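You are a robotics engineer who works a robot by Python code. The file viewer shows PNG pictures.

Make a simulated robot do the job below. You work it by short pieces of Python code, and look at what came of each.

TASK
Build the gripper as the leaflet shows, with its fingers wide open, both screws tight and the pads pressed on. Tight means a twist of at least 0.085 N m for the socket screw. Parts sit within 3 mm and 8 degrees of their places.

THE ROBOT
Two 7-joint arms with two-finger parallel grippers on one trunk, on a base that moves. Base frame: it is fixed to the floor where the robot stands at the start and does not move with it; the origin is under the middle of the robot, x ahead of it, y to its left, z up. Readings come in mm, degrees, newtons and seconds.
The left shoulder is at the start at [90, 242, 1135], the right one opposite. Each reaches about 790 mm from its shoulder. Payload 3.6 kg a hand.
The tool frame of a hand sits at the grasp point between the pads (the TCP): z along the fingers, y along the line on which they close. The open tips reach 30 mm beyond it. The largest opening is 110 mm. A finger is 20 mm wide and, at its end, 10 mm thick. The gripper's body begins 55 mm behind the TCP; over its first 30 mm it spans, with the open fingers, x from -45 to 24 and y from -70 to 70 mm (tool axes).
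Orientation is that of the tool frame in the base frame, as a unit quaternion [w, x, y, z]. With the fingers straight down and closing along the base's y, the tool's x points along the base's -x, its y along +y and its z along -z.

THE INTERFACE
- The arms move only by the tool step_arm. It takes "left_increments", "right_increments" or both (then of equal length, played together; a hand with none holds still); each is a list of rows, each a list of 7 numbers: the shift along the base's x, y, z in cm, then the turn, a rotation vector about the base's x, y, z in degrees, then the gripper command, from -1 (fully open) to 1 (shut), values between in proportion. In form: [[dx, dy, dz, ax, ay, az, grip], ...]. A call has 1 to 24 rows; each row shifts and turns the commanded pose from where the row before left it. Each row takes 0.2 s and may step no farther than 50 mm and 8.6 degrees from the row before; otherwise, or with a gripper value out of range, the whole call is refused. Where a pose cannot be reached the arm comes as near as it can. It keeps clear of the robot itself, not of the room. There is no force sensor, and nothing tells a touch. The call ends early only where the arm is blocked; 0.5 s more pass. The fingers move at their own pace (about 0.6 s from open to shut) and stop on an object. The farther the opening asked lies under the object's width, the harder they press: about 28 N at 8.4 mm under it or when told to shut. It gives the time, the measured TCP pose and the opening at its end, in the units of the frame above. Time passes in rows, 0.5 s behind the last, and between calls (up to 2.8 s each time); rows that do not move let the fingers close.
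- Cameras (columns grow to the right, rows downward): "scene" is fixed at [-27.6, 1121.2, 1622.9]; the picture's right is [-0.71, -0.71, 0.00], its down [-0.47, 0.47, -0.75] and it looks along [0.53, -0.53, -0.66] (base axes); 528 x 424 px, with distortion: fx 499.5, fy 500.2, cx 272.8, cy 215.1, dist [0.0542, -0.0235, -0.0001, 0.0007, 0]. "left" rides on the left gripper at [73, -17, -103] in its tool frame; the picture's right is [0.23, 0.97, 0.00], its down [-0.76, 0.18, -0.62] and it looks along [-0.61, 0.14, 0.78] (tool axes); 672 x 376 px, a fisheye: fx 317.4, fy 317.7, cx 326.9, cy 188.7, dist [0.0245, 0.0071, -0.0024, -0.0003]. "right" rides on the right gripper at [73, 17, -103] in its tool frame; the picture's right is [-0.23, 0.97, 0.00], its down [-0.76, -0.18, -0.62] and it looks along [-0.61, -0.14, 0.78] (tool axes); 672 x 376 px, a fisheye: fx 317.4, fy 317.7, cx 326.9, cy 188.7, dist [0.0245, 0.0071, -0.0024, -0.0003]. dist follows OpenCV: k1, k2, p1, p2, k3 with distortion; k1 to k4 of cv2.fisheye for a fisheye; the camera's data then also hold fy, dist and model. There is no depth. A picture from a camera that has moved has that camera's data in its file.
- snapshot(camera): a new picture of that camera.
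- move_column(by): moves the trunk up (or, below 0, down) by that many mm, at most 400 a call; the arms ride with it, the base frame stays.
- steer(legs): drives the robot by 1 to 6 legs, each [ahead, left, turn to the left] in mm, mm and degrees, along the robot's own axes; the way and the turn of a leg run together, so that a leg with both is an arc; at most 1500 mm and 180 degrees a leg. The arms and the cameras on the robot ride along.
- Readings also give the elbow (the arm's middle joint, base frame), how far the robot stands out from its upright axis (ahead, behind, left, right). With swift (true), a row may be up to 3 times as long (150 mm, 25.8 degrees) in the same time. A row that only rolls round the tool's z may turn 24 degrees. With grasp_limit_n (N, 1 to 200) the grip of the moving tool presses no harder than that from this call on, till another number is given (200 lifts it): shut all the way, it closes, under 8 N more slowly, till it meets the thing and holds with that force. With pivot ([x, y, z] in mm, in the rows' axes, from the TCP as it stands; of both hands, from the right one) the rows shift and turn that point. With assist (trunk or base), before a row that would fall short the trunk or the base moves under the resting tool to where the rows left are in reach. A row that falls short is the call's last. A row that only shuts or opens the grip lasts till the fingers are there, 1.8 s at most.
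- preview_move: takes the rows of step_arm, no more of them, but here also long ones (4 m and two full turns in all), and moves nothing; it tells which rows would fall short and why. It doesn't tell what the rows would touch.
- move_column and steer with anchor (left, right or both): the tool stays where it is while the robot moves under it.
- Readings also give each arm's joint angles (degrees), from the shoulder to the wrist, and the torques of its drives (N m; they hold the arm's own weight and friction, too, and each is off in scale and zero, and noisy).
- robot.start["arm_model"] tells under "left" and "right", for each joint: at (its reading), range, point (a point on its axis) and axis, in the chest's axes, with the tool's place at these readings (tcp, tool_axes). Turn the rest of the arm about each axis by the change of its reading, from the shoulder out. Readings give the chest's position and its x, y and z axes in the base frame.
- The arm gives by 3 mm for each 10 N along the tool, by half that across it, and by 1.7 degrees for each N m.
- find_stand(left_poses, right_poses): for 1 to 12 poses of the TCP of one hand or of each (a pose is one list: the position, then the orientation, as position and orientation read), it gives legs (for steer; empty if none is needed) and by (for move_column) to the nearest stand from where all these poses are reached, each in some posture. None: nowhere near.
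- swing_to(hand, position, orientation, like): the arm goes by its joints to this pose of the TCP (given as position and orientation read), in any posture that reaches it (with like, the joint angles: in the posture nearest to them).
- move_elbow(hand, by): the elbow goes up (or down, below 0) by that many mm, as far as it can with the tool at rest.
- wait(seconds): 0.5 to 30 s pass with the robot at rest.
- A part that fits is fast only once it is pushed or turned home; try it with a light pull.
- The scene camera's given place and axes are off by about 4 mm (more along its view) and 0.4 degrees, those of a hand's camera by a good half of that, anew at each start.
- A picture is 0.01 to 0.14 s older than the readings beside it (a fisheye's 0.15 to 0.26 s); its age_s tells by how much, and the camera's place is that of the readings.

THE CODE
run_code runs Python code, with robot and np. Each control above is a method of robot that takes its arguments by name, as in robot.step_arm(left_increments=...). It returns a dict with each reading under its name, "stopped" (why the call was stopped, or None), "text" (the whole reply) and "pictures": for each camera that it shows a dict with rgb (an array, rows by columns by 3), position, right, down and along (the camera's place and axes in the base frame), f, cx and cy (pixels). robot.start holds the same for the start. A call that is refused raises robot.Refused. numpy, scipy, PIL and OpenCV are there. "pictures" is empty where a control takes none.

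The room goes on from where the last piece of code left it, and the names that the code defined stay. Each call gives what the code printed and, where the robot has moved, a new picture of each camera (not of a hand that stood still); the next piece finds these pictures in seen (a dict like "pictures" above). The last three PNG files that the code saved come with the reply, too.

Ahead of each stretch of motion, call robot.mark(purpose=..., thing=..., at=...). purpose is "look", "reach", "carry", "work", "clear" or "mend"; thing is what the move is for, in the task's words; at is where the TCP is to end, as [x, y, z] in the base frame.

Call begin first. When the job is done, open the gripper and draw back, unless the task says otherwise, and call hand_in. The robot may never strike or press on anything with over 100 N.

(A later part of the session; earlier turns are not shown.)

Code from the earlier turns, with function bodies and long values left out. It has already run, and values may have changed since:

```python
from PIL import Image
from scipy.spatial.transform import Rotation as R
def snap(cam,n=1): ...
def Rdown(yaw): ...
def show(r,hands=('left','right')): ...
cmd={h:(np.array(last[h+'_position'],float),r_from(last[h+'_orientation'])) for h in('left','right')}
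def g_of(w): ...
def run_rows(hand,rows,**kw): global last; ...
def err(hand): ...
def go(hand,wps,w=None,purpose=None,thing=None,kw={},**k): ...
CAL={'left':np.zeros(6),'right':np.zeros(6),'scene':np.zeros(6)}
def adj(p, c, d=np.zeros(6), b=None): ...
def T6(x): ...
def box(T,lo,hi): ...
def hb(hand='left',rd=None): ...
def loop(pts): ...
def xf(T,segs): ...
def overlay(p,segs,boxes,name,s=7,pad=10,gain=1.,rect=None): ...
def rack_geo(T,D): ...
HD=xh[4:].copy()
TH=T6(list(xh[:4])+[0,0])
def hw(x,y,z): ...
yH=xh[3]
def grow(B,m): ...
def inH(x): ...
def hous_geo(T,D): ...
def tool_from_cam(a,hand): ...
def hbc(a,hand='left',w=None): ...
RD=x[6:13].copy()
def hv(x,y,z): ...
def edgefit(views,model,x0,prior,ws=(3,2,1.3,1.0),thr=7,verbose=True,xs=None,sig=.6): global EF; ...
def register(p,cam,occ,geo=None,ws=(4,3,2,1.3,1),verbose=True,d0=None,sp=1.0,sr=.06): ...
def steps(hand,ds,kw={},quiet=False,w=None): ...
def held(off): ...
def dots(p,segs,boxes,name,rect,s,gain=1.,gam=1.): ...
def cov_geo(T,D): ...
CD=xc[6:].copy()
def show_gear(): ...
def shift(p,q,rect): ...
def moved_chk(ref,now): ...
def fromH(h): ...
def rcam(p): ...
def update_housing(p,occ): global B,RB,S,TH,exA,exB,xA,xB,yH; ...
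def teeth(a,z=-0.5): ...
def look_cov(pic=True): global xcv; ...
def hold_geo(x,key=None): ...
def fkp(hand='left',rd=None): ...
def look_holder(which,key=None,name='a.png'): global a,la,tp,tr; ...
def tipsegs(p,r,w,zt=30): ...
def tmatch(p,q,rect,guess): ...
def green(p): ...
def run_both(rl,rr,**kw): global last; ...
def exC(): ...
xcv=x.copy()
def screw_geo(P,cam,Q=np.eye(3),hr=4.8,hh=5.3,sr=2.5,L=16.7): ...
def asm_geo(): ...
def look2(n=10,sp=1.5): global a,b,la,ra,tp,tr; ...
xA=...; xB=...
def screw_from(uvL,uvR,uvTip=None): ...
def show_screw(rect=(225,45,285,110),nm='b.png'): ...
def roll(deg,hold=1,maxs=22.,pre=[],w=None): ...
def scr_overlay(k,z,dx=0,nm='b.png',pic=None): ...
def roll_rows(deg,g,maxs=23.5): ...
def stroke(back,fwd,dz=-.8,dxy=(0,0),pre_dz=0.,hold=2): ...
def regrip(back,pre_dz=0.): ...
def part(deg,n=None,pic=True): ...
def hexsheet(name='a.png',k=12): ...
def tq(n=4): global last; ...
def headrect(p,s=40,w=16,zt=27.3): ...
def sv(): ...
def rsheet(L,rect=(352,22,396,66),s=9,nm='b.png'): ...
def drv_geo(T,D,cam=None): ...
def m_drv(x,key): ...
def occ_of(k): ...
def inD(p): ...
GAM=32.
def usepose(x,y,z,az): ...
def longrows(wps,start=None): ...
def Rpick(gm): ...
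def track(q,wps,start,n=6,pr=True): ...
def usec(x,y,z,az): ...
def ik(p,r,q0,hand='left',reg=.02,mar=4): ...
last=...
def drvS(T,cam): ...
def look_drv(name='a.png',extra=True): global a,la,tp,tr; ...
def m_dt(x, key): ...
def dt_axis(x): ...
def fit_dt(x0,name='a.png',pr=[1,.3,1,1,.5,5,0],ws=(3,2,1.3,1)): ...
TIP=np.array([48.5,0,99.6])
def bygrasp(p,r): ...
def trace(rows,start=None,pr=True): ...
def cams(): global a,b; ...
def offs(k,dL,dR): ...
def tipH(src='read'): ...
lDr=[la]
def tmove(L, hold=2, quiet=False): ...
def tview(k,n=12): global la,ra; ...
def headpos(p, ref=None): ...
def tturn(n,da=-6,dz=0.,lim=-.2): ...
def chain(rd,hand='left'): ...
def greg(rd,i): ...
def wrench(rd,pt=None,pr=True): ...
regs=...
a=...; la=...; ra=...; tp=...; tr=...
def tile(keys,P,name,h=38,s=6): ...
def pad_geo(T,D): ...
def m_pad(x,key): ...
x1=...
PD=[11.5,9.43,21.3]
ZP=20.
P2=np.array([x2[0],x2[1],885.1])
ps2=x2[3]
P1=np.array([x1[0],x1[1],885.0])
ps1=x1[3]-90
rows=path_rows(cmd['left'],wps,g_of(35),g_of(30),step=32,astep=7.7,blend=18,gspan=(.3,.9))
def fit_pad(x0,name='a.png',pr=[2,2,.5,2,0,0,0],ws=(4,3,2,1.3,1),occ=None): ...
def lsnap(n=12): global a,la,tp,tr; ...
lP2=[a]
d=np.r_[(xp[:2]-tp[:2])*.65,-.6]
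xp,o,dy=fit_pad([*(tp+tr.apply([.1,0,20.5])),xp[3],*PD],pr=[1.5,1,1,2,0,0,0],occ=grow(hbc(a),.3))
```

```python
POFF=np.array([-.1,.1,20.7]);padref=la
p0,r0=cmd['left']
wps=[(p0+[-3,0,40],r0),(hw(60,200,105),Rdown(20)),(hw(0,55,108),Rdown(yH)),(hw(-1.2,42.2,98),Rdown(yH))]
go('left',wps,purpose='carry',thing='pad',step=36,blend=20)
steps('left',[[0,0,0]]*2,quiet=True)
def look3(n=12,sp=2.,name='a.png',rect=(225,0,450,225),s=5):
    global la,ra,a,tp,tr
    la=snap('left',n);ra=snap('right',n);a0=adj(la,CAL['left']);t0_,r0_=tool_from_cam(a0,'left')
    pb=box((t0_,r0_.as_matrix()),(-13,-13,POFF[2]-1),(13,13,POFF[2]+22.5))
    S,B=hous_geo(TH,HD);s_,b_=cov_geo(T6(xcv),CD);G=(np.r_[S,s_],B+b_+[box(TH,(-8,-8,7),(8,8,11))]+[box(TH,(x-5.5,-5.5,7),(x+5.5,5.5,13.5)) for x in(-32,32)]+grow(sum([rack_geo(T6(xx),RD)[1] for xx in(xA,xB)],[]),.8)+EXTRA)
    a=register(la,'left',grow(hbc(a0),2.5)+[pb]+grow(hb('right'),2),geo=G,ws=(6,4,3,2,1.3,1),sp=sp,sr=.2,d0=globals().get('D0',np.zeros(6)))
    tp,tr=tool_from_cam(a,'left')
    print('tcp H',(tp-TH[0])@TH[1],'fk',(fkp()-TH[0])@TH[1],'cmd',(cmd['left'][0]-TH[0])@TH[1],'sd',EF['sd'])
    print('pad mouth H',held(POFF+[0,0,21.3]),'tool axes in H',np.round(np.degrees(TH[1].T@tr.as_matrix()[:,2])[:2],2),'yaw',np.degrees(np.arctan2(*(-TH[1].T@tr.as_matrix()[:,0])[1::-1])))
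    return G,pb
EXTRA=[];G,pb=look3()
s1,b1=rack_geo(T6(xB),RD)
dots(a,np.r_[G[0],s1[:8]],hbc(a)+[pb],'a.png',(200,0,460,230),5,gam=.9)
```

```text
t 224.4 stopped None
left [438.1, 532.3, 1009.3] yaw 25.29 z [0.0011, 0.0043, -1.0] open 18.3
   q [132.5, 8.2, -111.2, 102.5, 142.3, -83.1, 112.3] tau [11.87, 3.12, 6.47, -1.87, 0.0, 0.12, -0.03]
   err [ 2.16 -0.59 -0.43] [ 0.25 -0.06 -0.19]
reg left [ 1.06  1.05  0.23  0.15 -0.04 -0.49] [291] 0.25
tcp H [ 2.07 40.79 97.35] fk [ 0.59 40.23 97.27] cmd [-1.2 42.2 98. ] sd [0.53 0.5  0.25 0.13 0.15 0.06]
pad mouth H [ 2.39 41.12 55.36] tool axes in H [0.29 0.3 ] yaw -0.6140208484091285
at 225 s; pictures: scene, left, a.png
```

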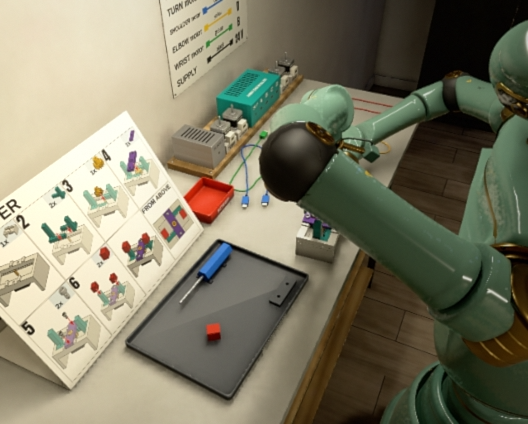

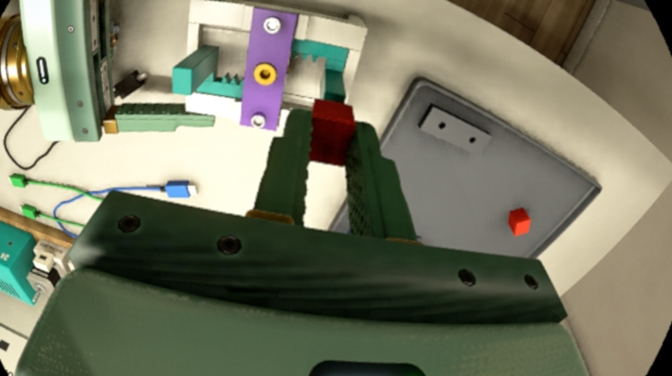

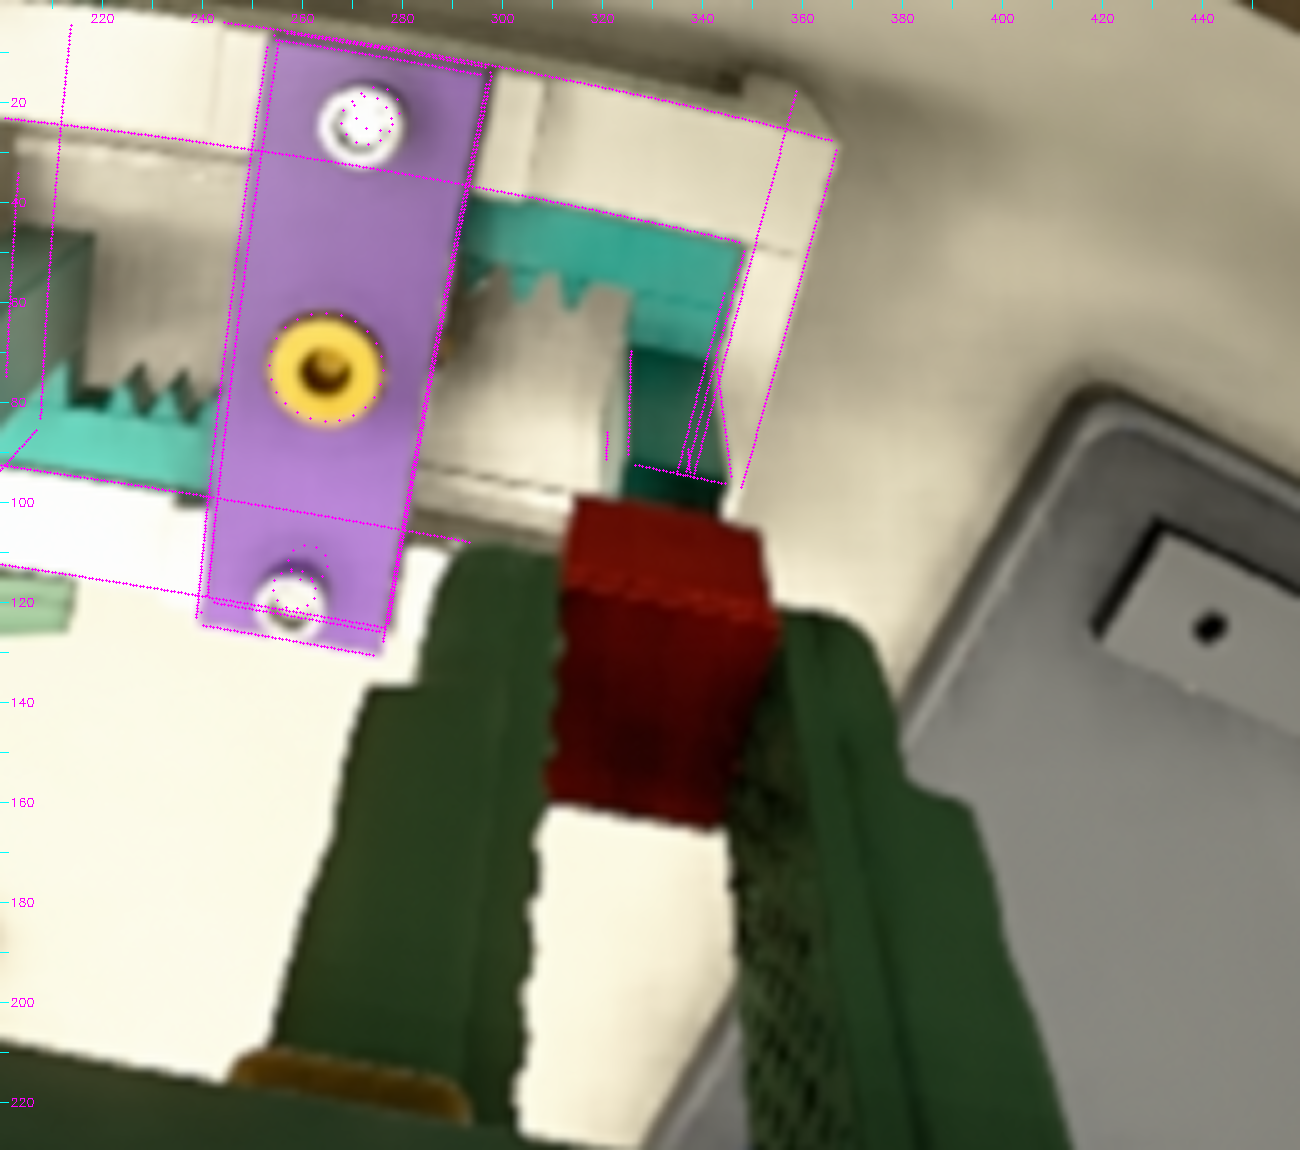

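```python
print(inH(xA),inH(xB))
D0=np.r_[a['position']-adj(la,CAL['left'])['position'],0,0,0]
def postH(x): # x: X,Y,Z of the top, yaw rel
    T=(hw(*x[:3]),TH[1]@R.from_euler('z',x[3],degrees=True).as_matrix());c=[(7.55,5.69),(-7.55,5.69),(-7.55,-5.69),(7.55,-5.69)]
    S=loop([(*q,0) for q in c])+[((*q,0),(*q,-40)) for q in c]
    return xf(T,S),[box(T,(-7.55,-5.69,-50),(7.55,5.69,0))]
aB=a;occB=grow(hbc(a),1.5)+[pb]
vd=[]
for i in(7,8,9):
    a0=adj(lDr[i],CAL['left']);t0_,r0_=tool_from_cam(a0,'left');Td=(t0_+r0_.apply(TIP),(r0_*R.from_euler('y',GAM,degrees=True)).as_matrix())
    oc=grow(hbc(a0,w=27),2.5)+[box(Td,(-4,-4,-75),(4,4,2)),box(Td,(-15,-15,-165),(15,15,-73))]+grow(hb('right'),2)
    vd.append((register(lDr[i],'left',oc,geo=G,ws=(6,4,3,2,1.3,1),sp=2,sr=.2,d0=D0),oc))
pB=edgefit([(aB,occB)]+vd,lambda x,k:postH(x),[0,42.3,41.5,0],[1,1,.5,1],ws=(2,1.3,1))
pA=edgefit([(aB,occB)]+vd,lambda x,k:postH(x),[0,-42.2,41.5,0],[1,1,.5,1],ws=(2,1.3,1))
pB1=edgefit([(aB,occB)],lambda x,k:postH(x),pB,[1,1,0,0],ws=(1.5,1))
dots(aB,np.r_[postH(pB)[0],postH(pA)[0]],occB+postH(pB)[1]+postH(pA)[1],'a.png',(300,50,370,130),12,gam=.7)
dots(vd[0][0],np.r_[postH(pB)[0],postH(pA)[0]],vd[0][1]+postH(pB)[1]+postH(pA)[1],'b.png',(260,0,440,110),7,gam=.8)
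```

```text
[  0.07 -42.16  41.43  89.19  -0.2   -0.72] [ -0.04  42.77  41.66 -89.83   0.39  -0.27]
reg left [ 2.    1.48 -0.45  0.11 -0.18 -0.38] [263] 0.26
reg left [ 2.27  0.9   0.67  0.3  -0.17 -0.24] [205] 0.15
reg left [ 3.31  1.18  0.17  0.35 -0.03 -0.16] [219] 0.24
n [41, 68, 121, 75] mad px 0.24 
 x [-0.43 42.28 41.41 -0.35] 
 sd [0.12 0.04 0.13 0.29]
n [107, 113, 91, 77] mad px 0.13 
 x [  0.   -42.5   41.28  -1.28] 
 sd [0.11 0.07 0.16 0.27]
n [41] mad px 0.13 
 x [-0.58 42.28 41.41 -0.35] 
 sd [0.11 0.08 0.   0.  ]
at 225 s; pictures: a.png, b.png
```

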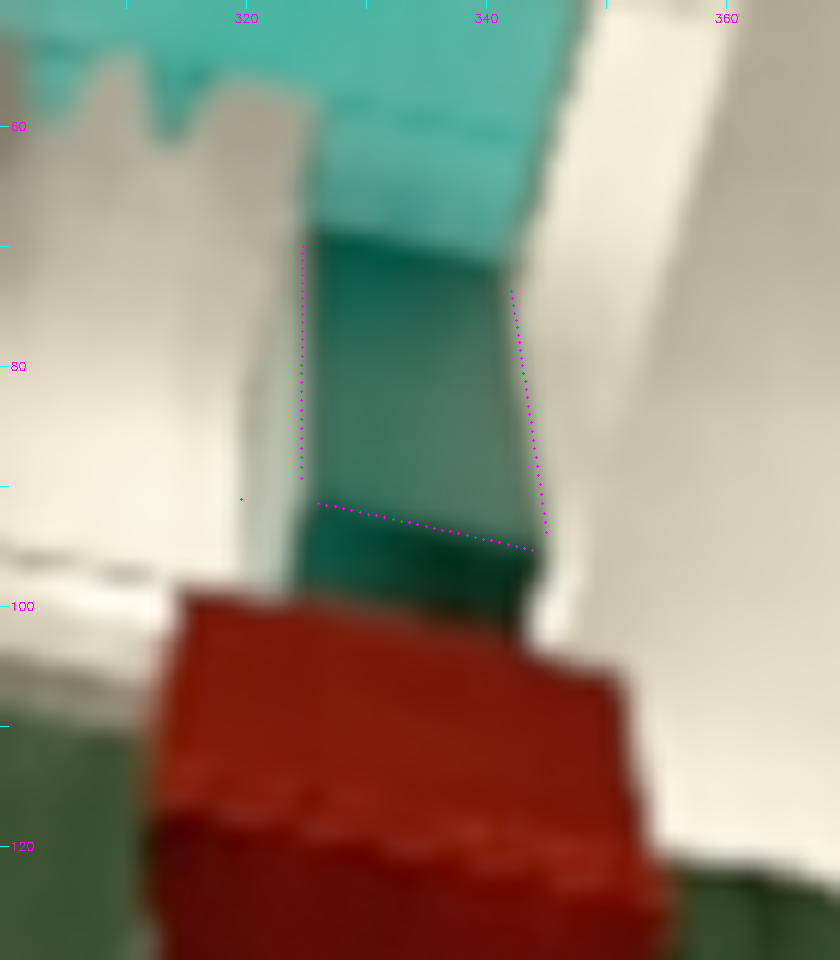

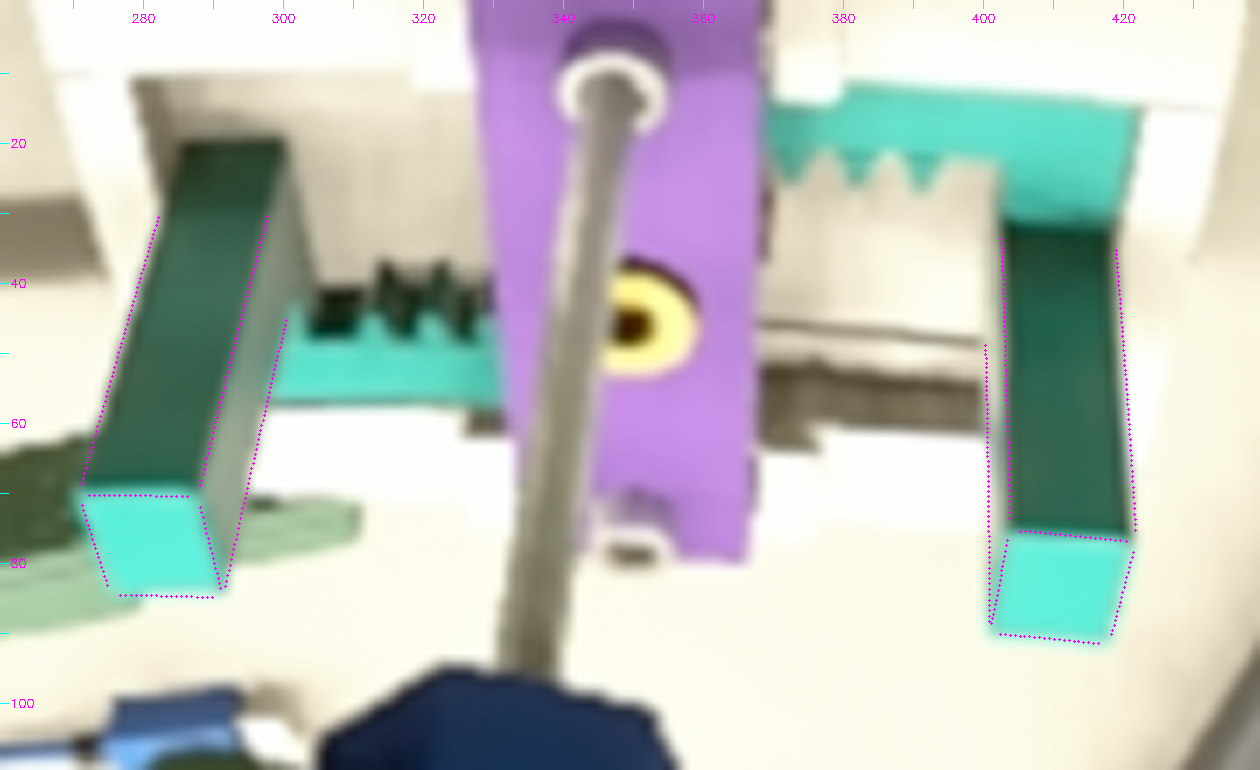

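```python
def mouth(): return held(POFF+[0,0,21.3])
def padview(pp,name='a.png',rect=(295,60,375,175)):
    T=(tp+tr.apply(POFF),tr.as_matrix()@np.diag([-1,1,-1.]));S,B=pad_geo(T,PDH);s_,b_=postH(pp)
    dots(a,np.r_[S,s_],hbc(a)+B+b_,name,rect,9,gam=.7)
PDH=PD
m=mouth();d=np.r_[np.array([-.5,42.3])-m[:2],0]
robot.mark(purpose='carry',thing='pad',at=[float(v) for v in cmd['left'][0]+hv(d[0],d[1],-32)])
steps('left',[np.r_[hv(d[0]*.55,d[1]*.55,-3),.2],hv(d[0]*.3,d[1]*.3,-4),hv(0,0,-3),hv(0,0,-1.3),[0,0,0],[0,0,0]])
G,pb=look3();padview(pB)
```

```text
t 226.2 stopped None
left [433.8, 530.6, 999.6] yaw 25.77 z [0.0006, 0.0063, -1.0] open 18.3
   q [131.9, 8.1, -111.8, 103.8, 140.6, -81.5, 113.4] tau [12.04, 2.85, 6.23, -2.15, 0.13, 0.04, -0.02]
   err [ 0.51 -2.14  1.17] [ 0.36 -0.04  0.09]
reg left [ 1.17  1.2  -0.15  0.19 -0.06 -0.54] [299] 0.23
tcp H [-1.58 41.42 87.29] fk [-3.25 40.47 87.79] cmd [-3.65 43.21 86.7 ] sd [0.5  0.47 0.25 0.13 0.15 0.06]
pad mouth H [-1.35 41.85 45.29] tool axes in H [0.18 0.45] yaw -0.1324545077800867
at 226 s; pictures: scene, left, a.png
```

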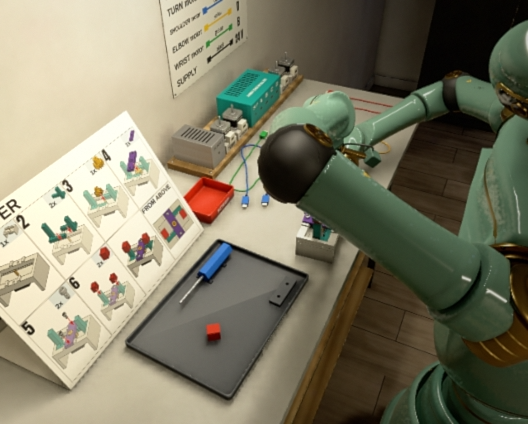

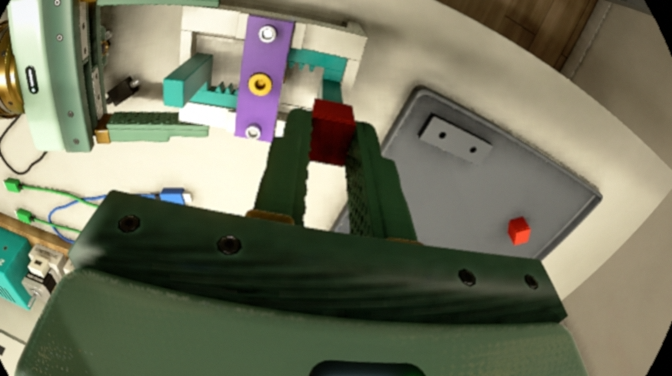

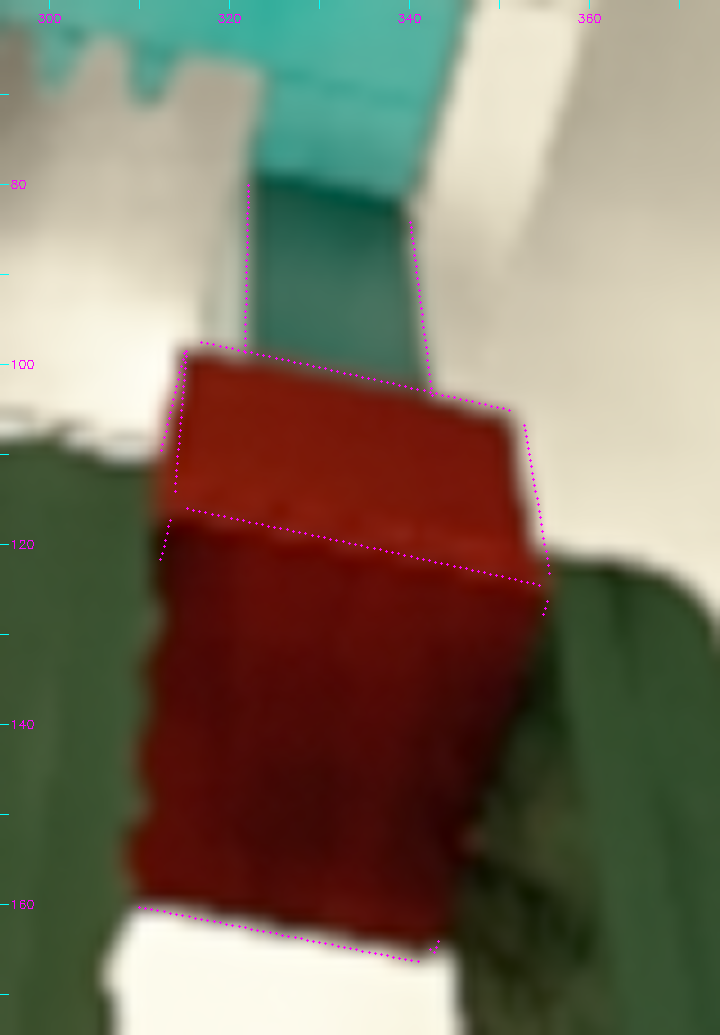

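```python
POFF=np.array([-.15,-.1,20.7])
steps('left',[hv(.7,.6,-1.4),hv(0,0,-1.4),[0,0,0],[0,0,0]],quiet=True);wrench(last,POFF)
G,pb=look3();padview(pB)
```

```text
t 227.1 F,T applied [-0.336, 0.432, 0.315, 0.021] sd [0.417, 0.596, 0.901, 0.044] j7 coef 1.00 res [ 0.05  0.08 -0.03  0.06  0.08 -0.04  0.02]
reg left [ 2.13  0.65  0.7   0.1  -0.07 -0.41] [304] 0.23
tcp H [-1.14 42.58 84.52] fk [-1.91 41.82 85.37] cmd [-2.95 43.81 83.9 ] sd [0.48 0.45 0.25 0.13 0.15 0.06]
pad mouth H [-0.79 42.75 42.52] tool axes in H [0.27 0.37] yaw -0.18034431017734356
at 227 s; pictures: scene, a.png
```

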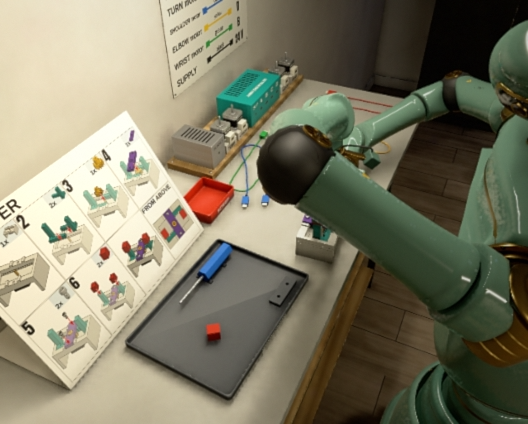

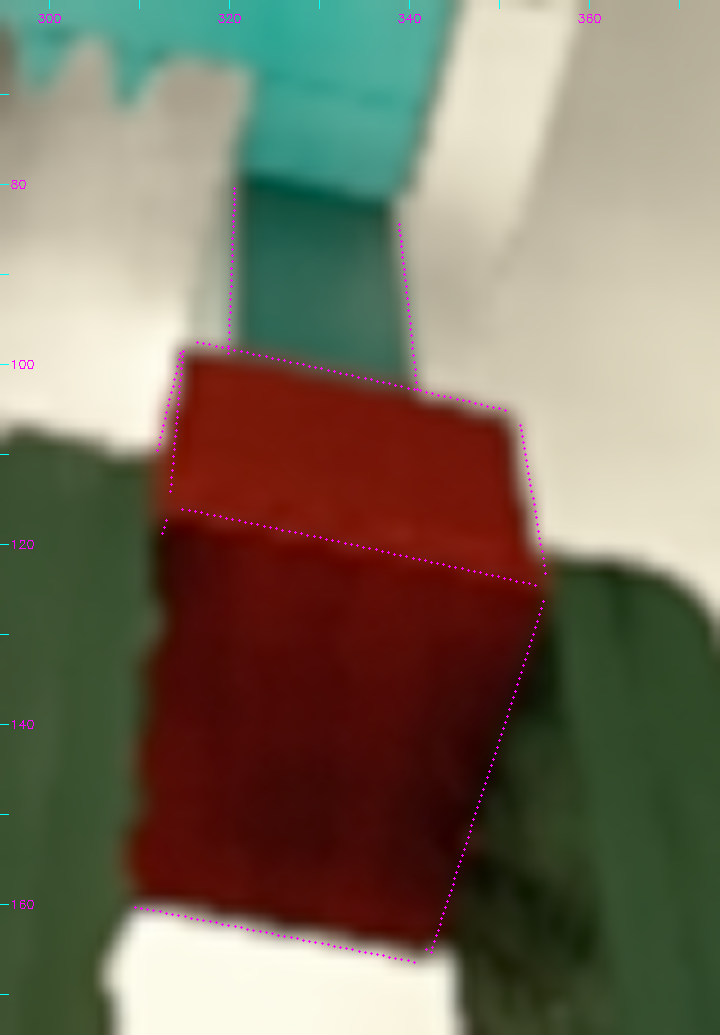

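```python
robot.mark(purpose='work',thing='pad',at=[float(v) for v in cmd['left'][0]+[0,0,-22]])
steps('left',[hv(.1,-.3,-1.4),hv(0,0,-1.4),hv(0,0,-1.4),[0,0,0],[0,0,0]],quiet=True);wrench(last,POFF)
G,pb=look3();padview(pB)
```

```text
t 228.2 F,T applied [-0.381, 0.394, 0.163, 0.013] sd [0.417, 0.595, 0.904, 0.044] j7 coef 1.00 res [ 0.06 -0.45 -0.02  0.12  0.08 -0.06  0.02]
reg left [ 1.97  0.73  0.01  0.19 -0.12 -0.49] [308] 0.19
tcp H [-0.21 42.88 80.05] fk [-1.08 42.21 80.91] cmd [-2.85 43.51 79.7 ] sd [0.45 0.42 0.24 0.12 0.14 0.06]
pad mouth H [ 0.15 43.06 38.05] tool axes in H [0.28 0.39] yaw -0.1436275013759044
at 228 s; pictures: scene, left, a.png
```

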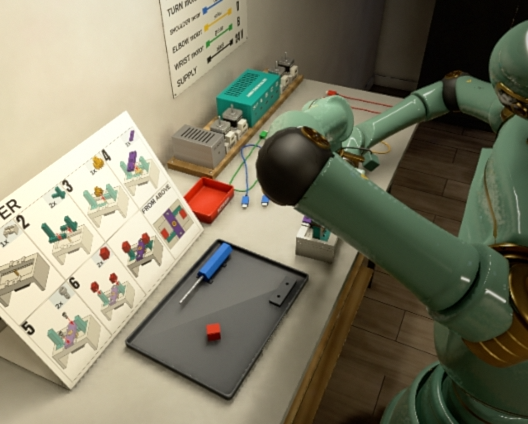

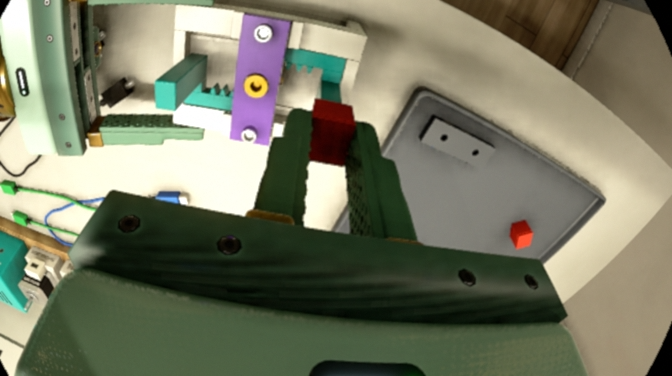

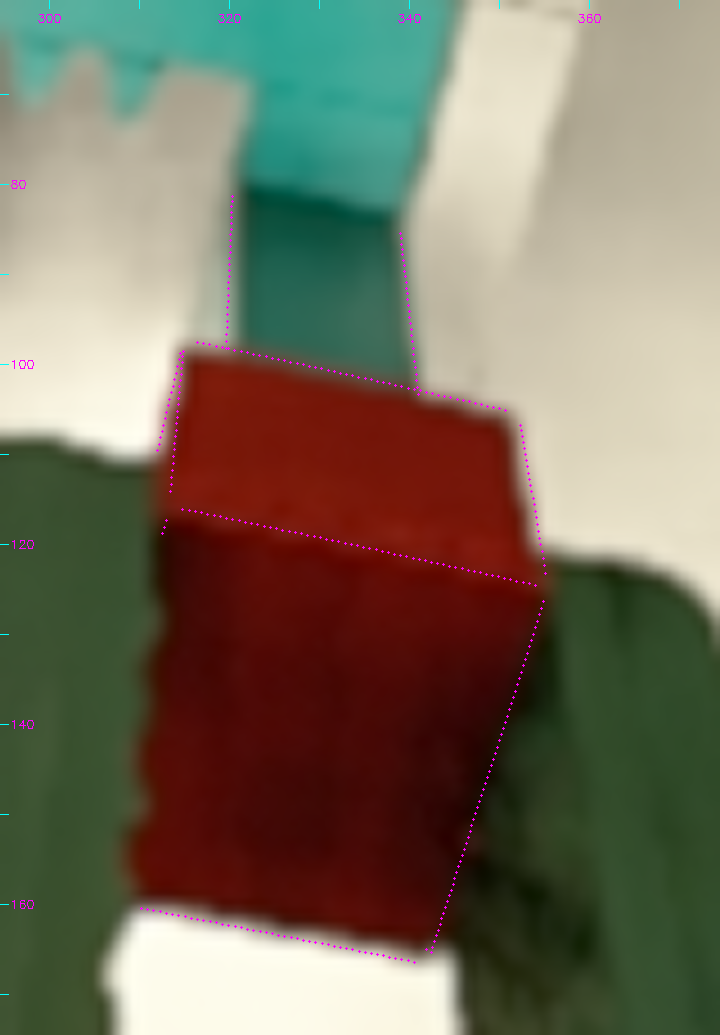

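```python
def push(ds,hold=1,lim=30):
    for d in ds:
        n=max(1,int(np.ceil(abs(d[2])/2.6)))
        steps('left',[hv(*d)/n]*n+[[0,0,0]]*hold,quiet=True)
        s=wrench(last,POFF+[0,0,10],pr=False);print('t',last['t'],'cmd',(cmd['left'][0]-TH[0])@TH[1],'fk',(fkp()-TH[0])@TH[1],'F',s,'open',last['left_opening'],'tauR',last['right_joint torques'][:3],last['stopped'])
        if last['stopped'] or s[2]<-lim: break
push([(-.3,-.5,-7),(0,0,-4),(0,0,-3)],lim=5)
G,pb=look3();padview(pB);print(shift(padref,la,(312,112,345,168)))
```

```text
t 229.2 cmd [-3.15 43.01 72.7 ] fk [-2.28 41.83 72.73] F [ 0.03  0.5  -0.11 -0.02] open 18.1 tauR [11.58, 3.65, 7.33] None
t 229.9 cmd [-3.15 43.01 68.7 ] fk [-2.18 41.72 69.67] F [-0.37  0.27  0.13 -0.02] open 18.1 tauR [11.98, 3.6, 7.46] None
t 230.7 cmd [-3.15 43.01 65.7 ] fk [-1.89 41.12 66.26] F [-0.19 -0.18 -0.91  0.01] open 18.1 tauR [12.24, 3.87, 7.15] None
reg left [ 1.87  1.98  1.56  0.23 -0.13 -0.43] [308] 0.24
tcp H [-0.65 42.12 66.71] fk [-1.89 41.12 66.26] cmd [-3.15 43.01 65.7 ] sd [0.41 0.38 0.23 0.12 0.14 0.05]
pad mouth H [-0.28 42.29 24.71] tool axes in H [0.29 0.38] yaw -0.15153147757880125
[-0.74 -0.18  0.99]
at 231 s; pictures: scene, left, a.png
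```

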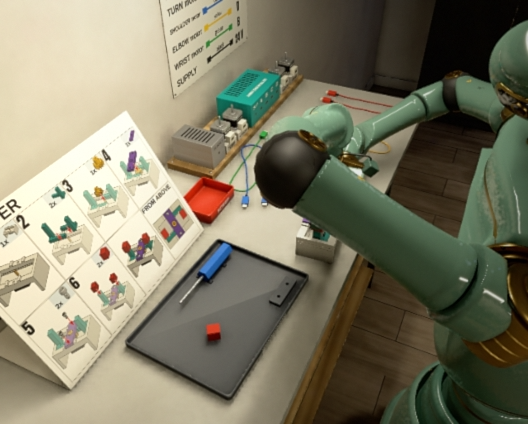

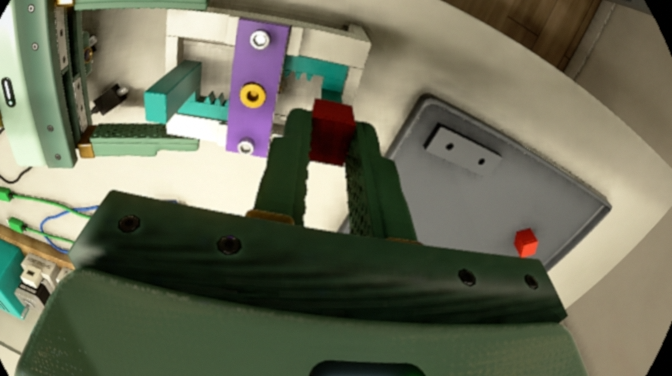

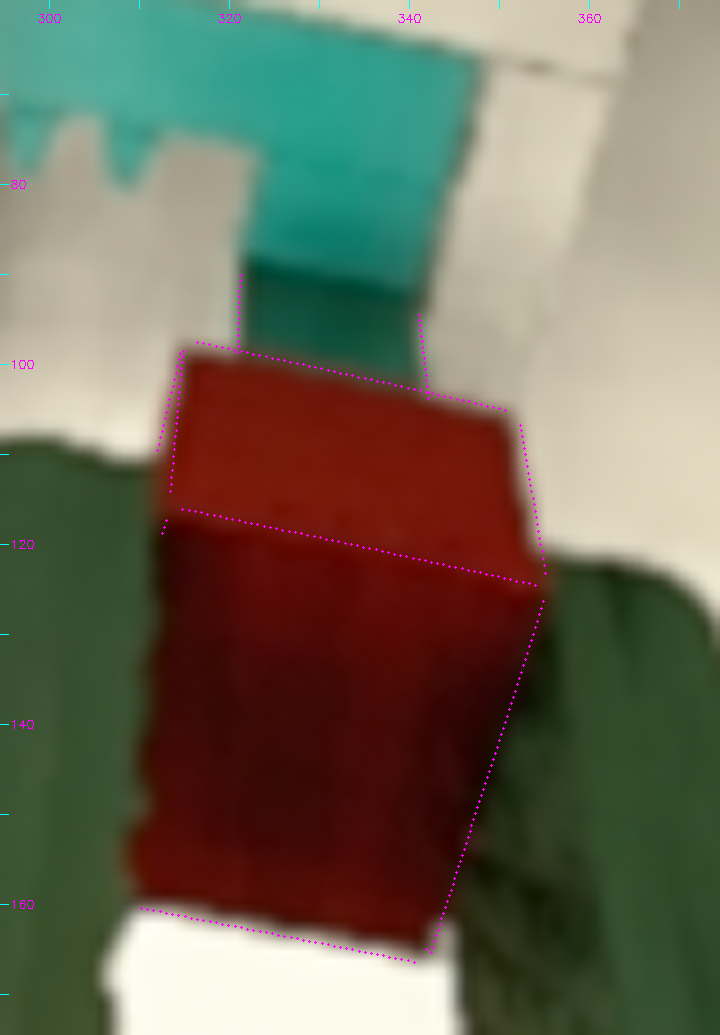

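```python
for i in range(3):
    push([(0,0,-3.5)],hold=2,lim=25)
    G,pb=look3(n=6);print('   pad in hand',shift(padref,la,(312,112,345,168)))
padview(pB)
```

```text
t 231.6 cmd [-3.15 43.01 62.2 ] fk [-2.08 41.11 65.32] F [-1.03 -1.26 -6.2   0.04] open 18.1 tauR [12.53, 3.24, 6.95] None
reg left [ 1.46  1.58  0.15  0.07 -0.07 -0.41] [324] 0.15
tcp H [-0.58 42.1  64.78] fk [-2.08 41.11 65.32] cmd [-3.15 43.01 62.2 ] sd [0.39 0.34 0.22 0.1  0.13 0.05]
pad mouth H [-0.34 42.24 22.78] tool axes in H [0.13 0.33] yaw -0.12964993525570265
   pad in hand [0.12 0.03 0.99]
t 232.5 cmd [-3.15 43.01 58.7 ] fk [-3.22 42.23 65.82] F [ -0.86  -2.61 -14.28   0.02] open 18.1 tauR [12.13, 3.26, 7.24] None
reg left [ 2.62  0.63  0.52  0.17 -0.14 -0.32] [327] 0.23
tcp H [-0.49 42.03 64.7 ] fk [-3.22 42.23 65.82] cmd [-3.15 43.01 58.7 ] sd [0.39 0.34 0.22 0.1  0.14 0.05]
pad mouth H [-0.27 42.16 22.7 ] tool axes in H [0.1  0.31] yaw -0.14332668839028728
   pad in hand [0.14 0.02 0.99]
t 233.4 cmd [-3.15 43.01 55.2 ] fk [-2.6  42.42 65.93] F [ -0.04  -1.16 -23.57  -0.01] open 18.1 tauR [12.31, 3.25, 6.87] None
reg left [ 2.12  1.21  1.62  0.07 -0.12 -0.34] [328] 0.25
tcp H [-0.21 42.23 64.6 ] fk [-2.6  42.42 65.93] cmd [-3.15 43.01 55.2 ] sd [0.39 0.34 0.22 0.1  0.14 0.05]
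pad mouth H [-0.07 42.18 22.6 ] tool axes in H [-0.01  0.08] yaw -0.07772636957685465
   pad in hand [-1.26 -0.2   0.99]
at 233 s; pictures: scene, a.png
```

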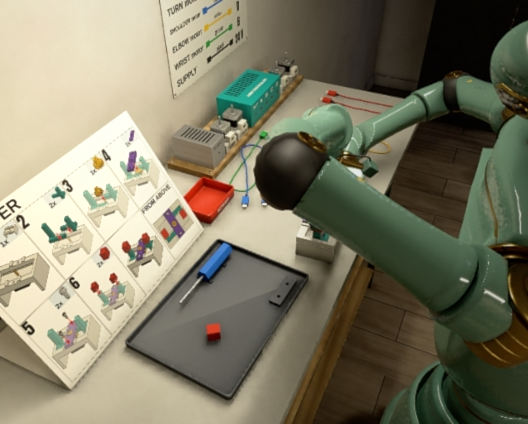

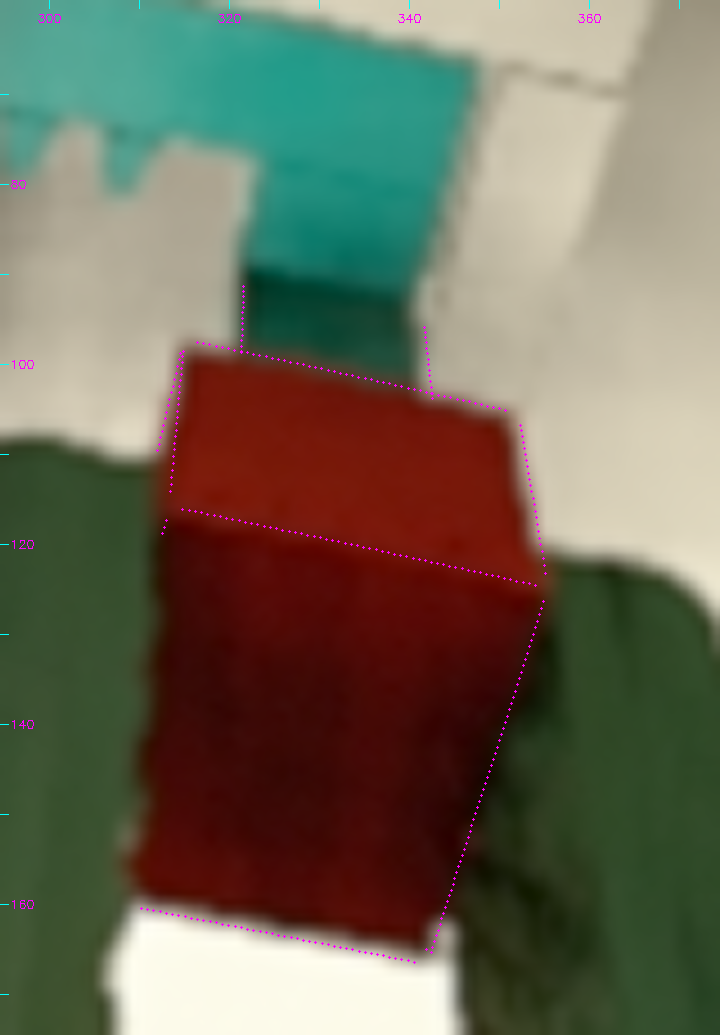

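```python
r_pre=snap('right',8)
push([(0.3,-.3,9.5),(0,0,3.3)],hold=2)
G,pb=look3(n=8);print('   pad in hand',shift(padref,la,(312,112,345,168)))
print([shift(r_pre,ra,rc)[:2].tolist() for rc in regs.values()])
padview(pB)
```

```text
t 234.7 cmd [-2.85 42.71 64.7 ] fk [-2.7  42.87 66.16] F [-0.18  1.1  -4.21 -0.  ] open 18.1 tauR [12.67, 3.08, 7.47] None
t 235.6 cmd [-2.85 42.71 68.  ] fk [-2.98 43.13 67.04] F [-0.09 -0.62  1.03  0.03] open 18.1 tauR [11.68, 3.82, 7.22] None
reg left [ 1.72  1.71  0.17  0.02 -0.05 -0.46] [322] 0.24
tcp H [-0.29 42.37 65.37] fk [-2.98 43.13 67.04] cmd [-2.85 42.71 68.  ] sd [0.4  0.36 0.22 0.11 0.14 0.05]
pad mouth H [-0.19 42.53 23.37] tool axes in H [-0.06  0.34] yaw -0.26891346567707275
   pad in hand [-1.35 -0.22  0.99]
[[-0.03, 0.05], [0.02, 0.02], [0.19, -0.04], [0.02, 0.0], [0.37, 0.81], [-0.26, 1.55]]
at 236 s; pictures: scene, a.png
```

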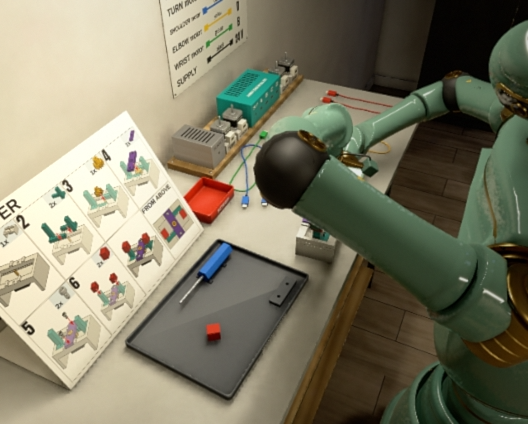

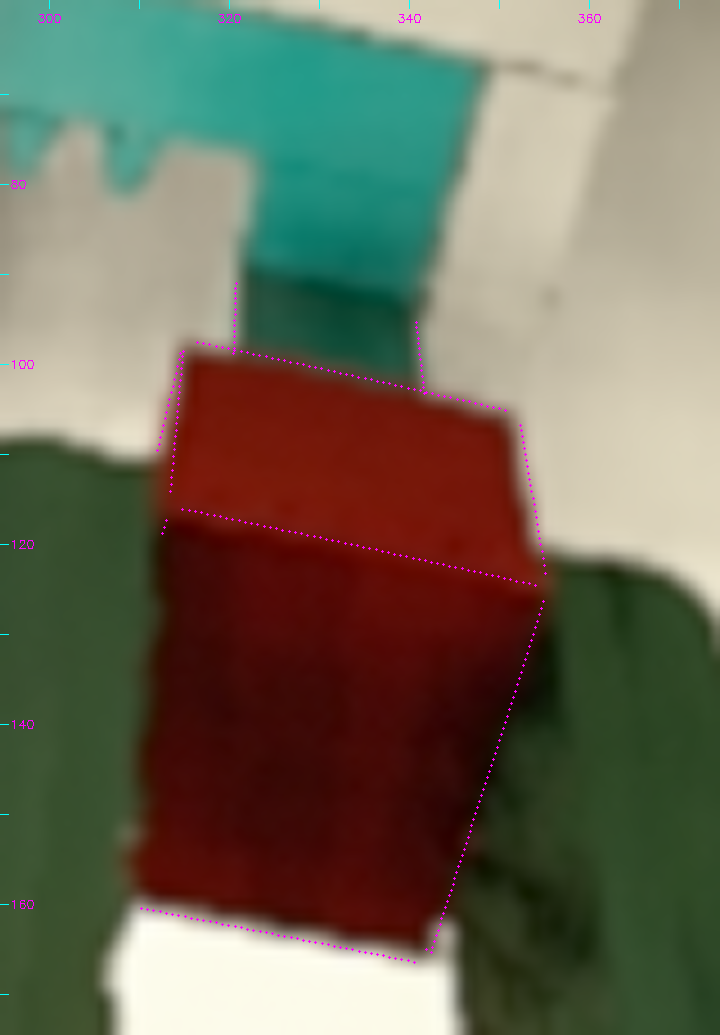

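```python
l_pre=la
push([(0,0,2.2)],hold=2)
G,pb=look3(n=8);print('rack vs pad',shift(l_pre,la,(300,62,340,97)))
print([shift(r_pre,ra,rc)[:2].tolist() for rc in regs.values()])
padview(pB)
```

```text
t 236.3 cmd [-2.85 42.71 70.2 ] fk [-3.24 42.35 68.67] F [-0.24 -0.11  5.83  0.01] open 18.1 tauR [10.41, 3.65, 6.0] None
reg left [ 0.36  1.87 -1.88 -0.02 -0.19 -0.36] [312] 0.24
tcp H [-0.56 42.16 65.97] fk [-3.24 42.35 68.67] cmd [-2.85 42.71 70.2 ] sd [0.4  0.38 0.23 0.12 0.14 0.05]
pad mouth H [-0.34 42.45 23.98] tool axes in H [0.1  0.53] yaw -0.24675859857831212
rack vs pad [0.03 0.   1.  ]
[[-0.0, 0.12], [-0.0, 0.11], [0.4, -0.1], [0.02, -0.04], [0.55, 2.04], [0.02, 1.79]]
at 236 s; pictures: scene, a.png
```

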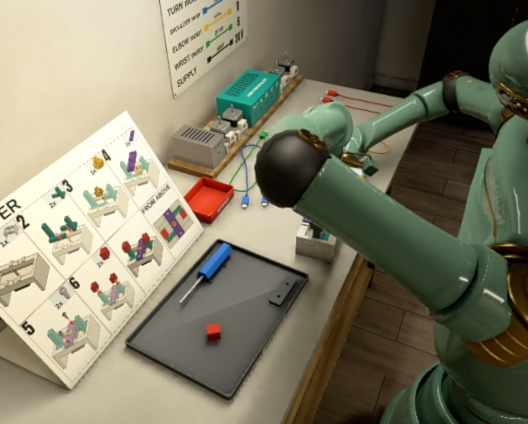

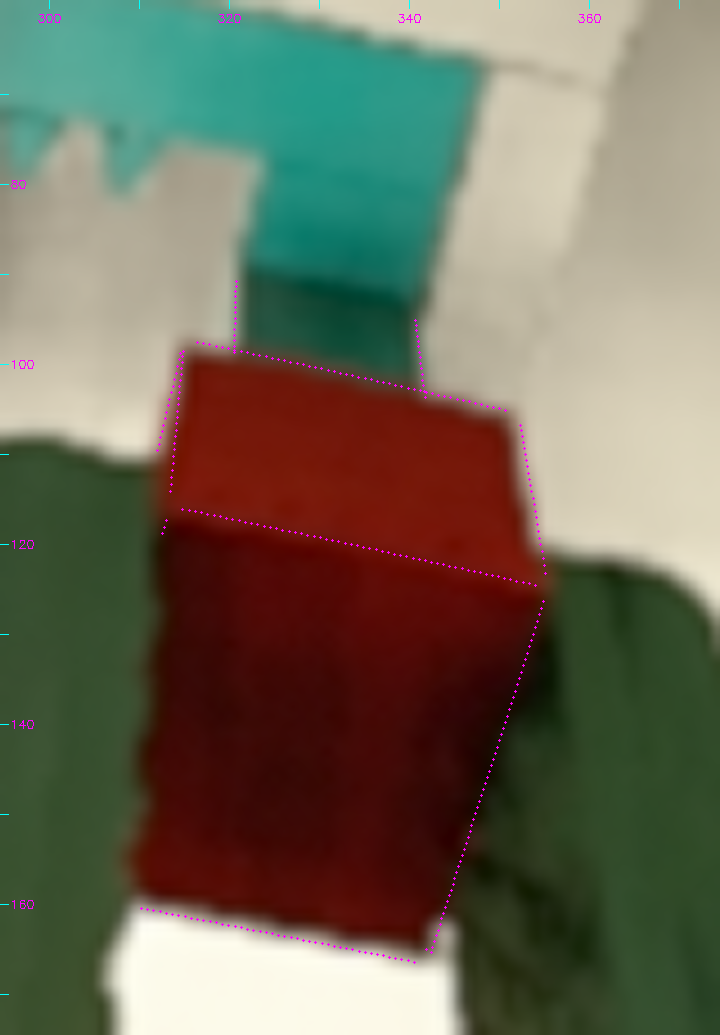

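```python
steps('left',[hv(0,0,-2.5),hv(0,0,-2.5),[0,0,0]],quiet=True)
robot.mark(purpose='clear',thing='pad',at=[float(v) for v in cmd['left'][0]+[0,0,30]])
run_rows('left',[[0,0,0,0,0,0,g_of(32)]])
p0,r0=cmd['left'];hov=P1+[-.4,.8,ZP+22]
wps=[(p0+[0,0,26],r0),(hw(20,140,92),Rdown(5)),(hov+[0,-8,22],Rdown(ps1+3)),(hov,Rdown(ps1))]
go('left',wps,w=34,purpose='reach',thing='pad',step=36,blend=20)
steps('left',[[0,0,0]]*2,quiet=True)
lsnap();xp,o,dy=fit_pad([*P1,x1[3],*PD],pr=[2,2,1.5,2,0,0,0]);lP1=[a]
ra=snap('right',8);Image.fromarray(ra['rgb']).resize((1344,752),Image.BICUBIC).save('b.png')
```

```text
t 240.4 stopped None
left [427.3, 821.4, 927.9] yaw -35.02 z [-0.0006, -0.0019, -1.0] open 33.5
   q [110.5, 50.9, -105.0, 102.2, 123.7, -97.4, 24.6] tau [12.67, -0.66, 7.26, 0.5, 0.0, 0.11, 0.02]
   err [2.17 1.66 0.9 ] [-0.11  0.03 -0.14]
n [141] mad px 0.15 
 x [425.29 817.89 885.5   55.49  11.5    9.43  21.3 ] 
 sd [0.19 0.1  0.42 0.3  0.   0.   0.  ]
pad top in tool [-1.87 -3.92 41.35] yaw rel 0.36
at 241 s; pictures: scene, left, a.png, b.png
```

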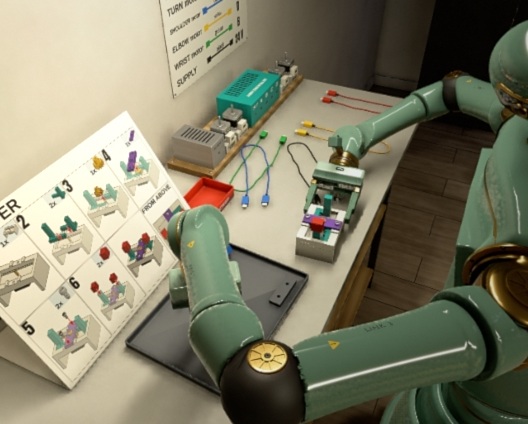

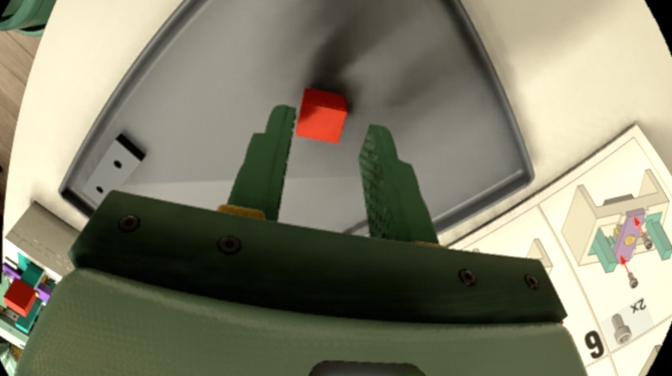

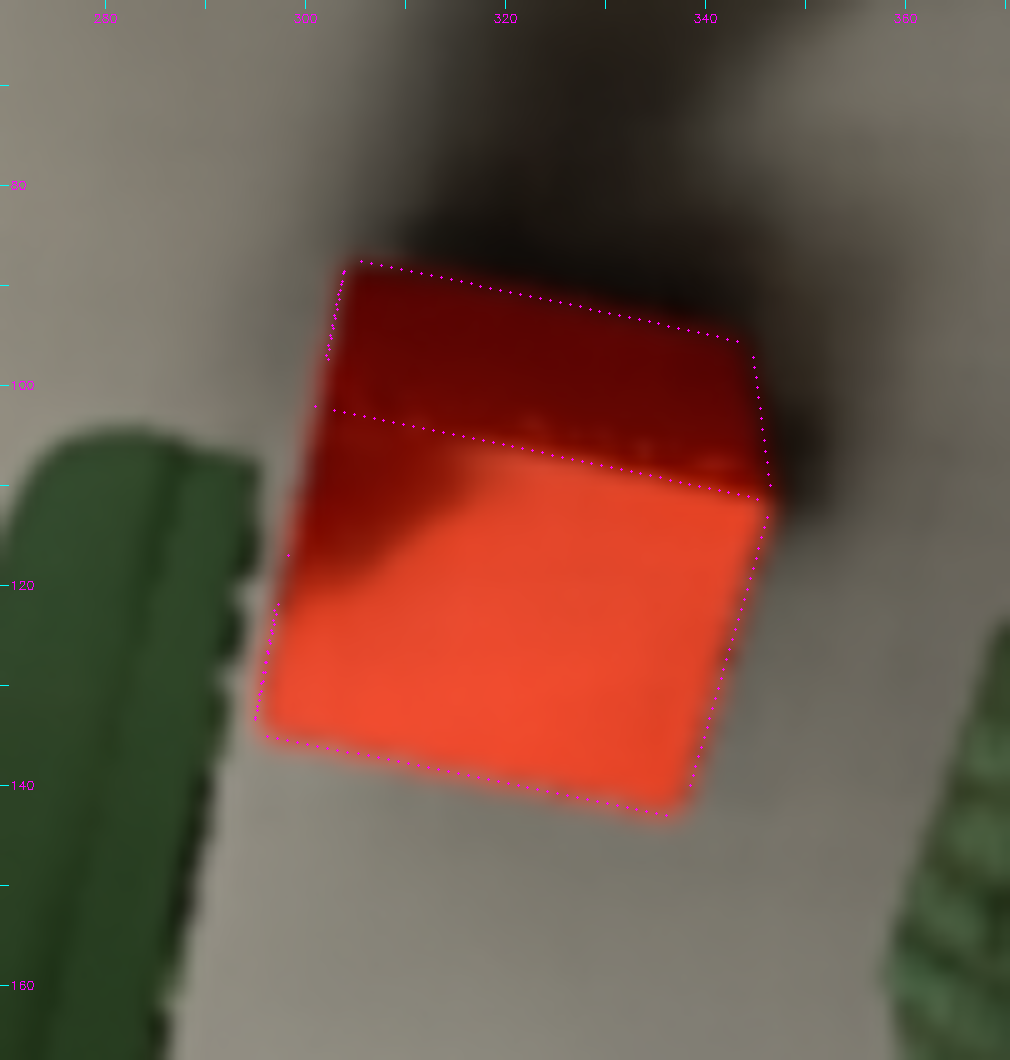

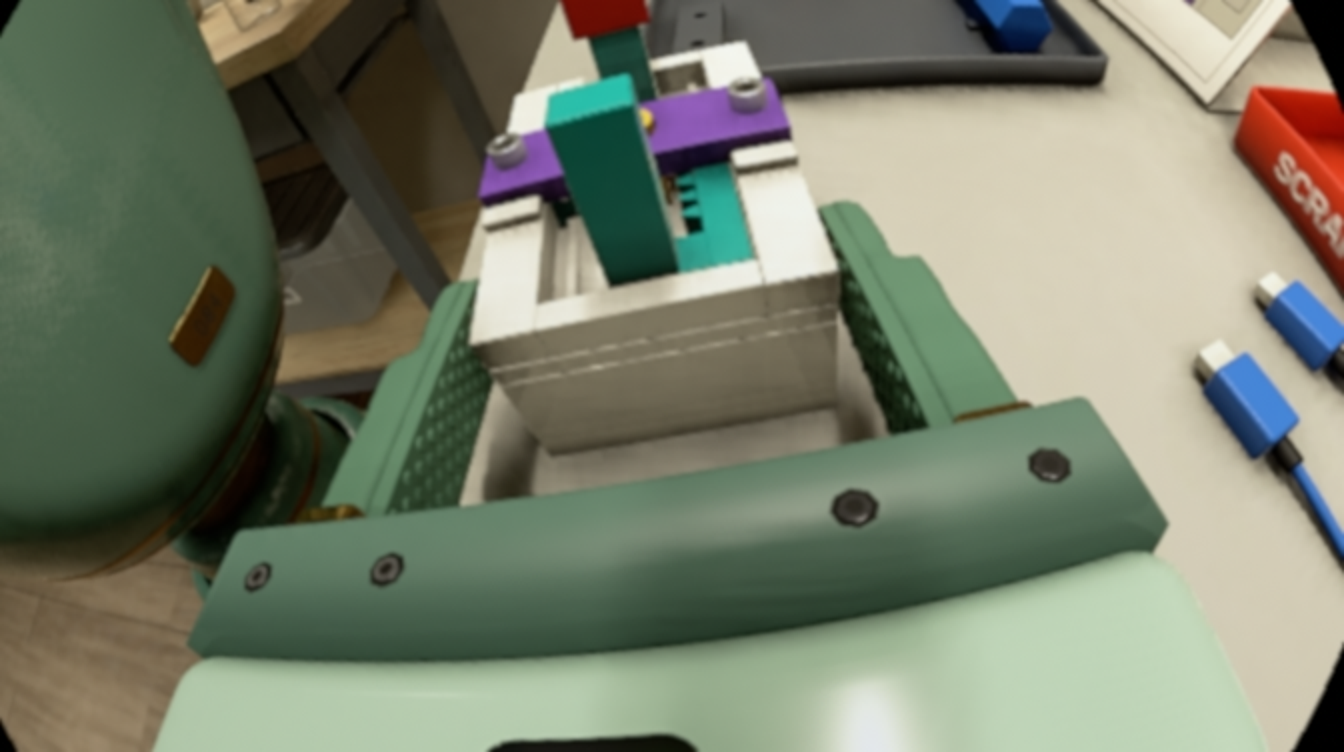

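```python
d=np.r_[(xp[:2]-tp[:2])*.45,-(o[2]-19.5)]
steps('left',[np.r_[d[:2]*.8,d[2]*.2,.2],np.r_[d[:2]*.2,d[2]*.35,.1],[0,0,d[2]*.3],[0,0,d[2]*.15],[0,0,0],[0,0,0]])
lsnap();xp,o,dy=fit_pad(xp,pr=[2,2,1.5,2,0,0,0]);lP1.append(a)
```

```text
t 242.2 stopped None
left [426.9, 816.3, 906.1] yaw -34.80 z [-0.0006, -0.0019, -1.0] open 33.5
   q [107.6, 50.5, -105.2, 102.4, 120.2, -94.7, 24.6] tau [12.76, -0.84, 7.3, 0.62, 0.06, 0.0, -0.03]
   err [ 2.12 -1.53  0.95] [-0.11  0.03 -0.22]
n [137] mad px 0.24 
 x [425.52 816.36 885.27  56.02  11.5    9.43  21.3 ] 
 sd [0.21 0.07 0.36 0.31 0.   0.   0.  ]
pad top in tool [ 0.41 -0.54 18.28] yaw rel 0.83
at 242 s; pictures: scene, left, a.png
```

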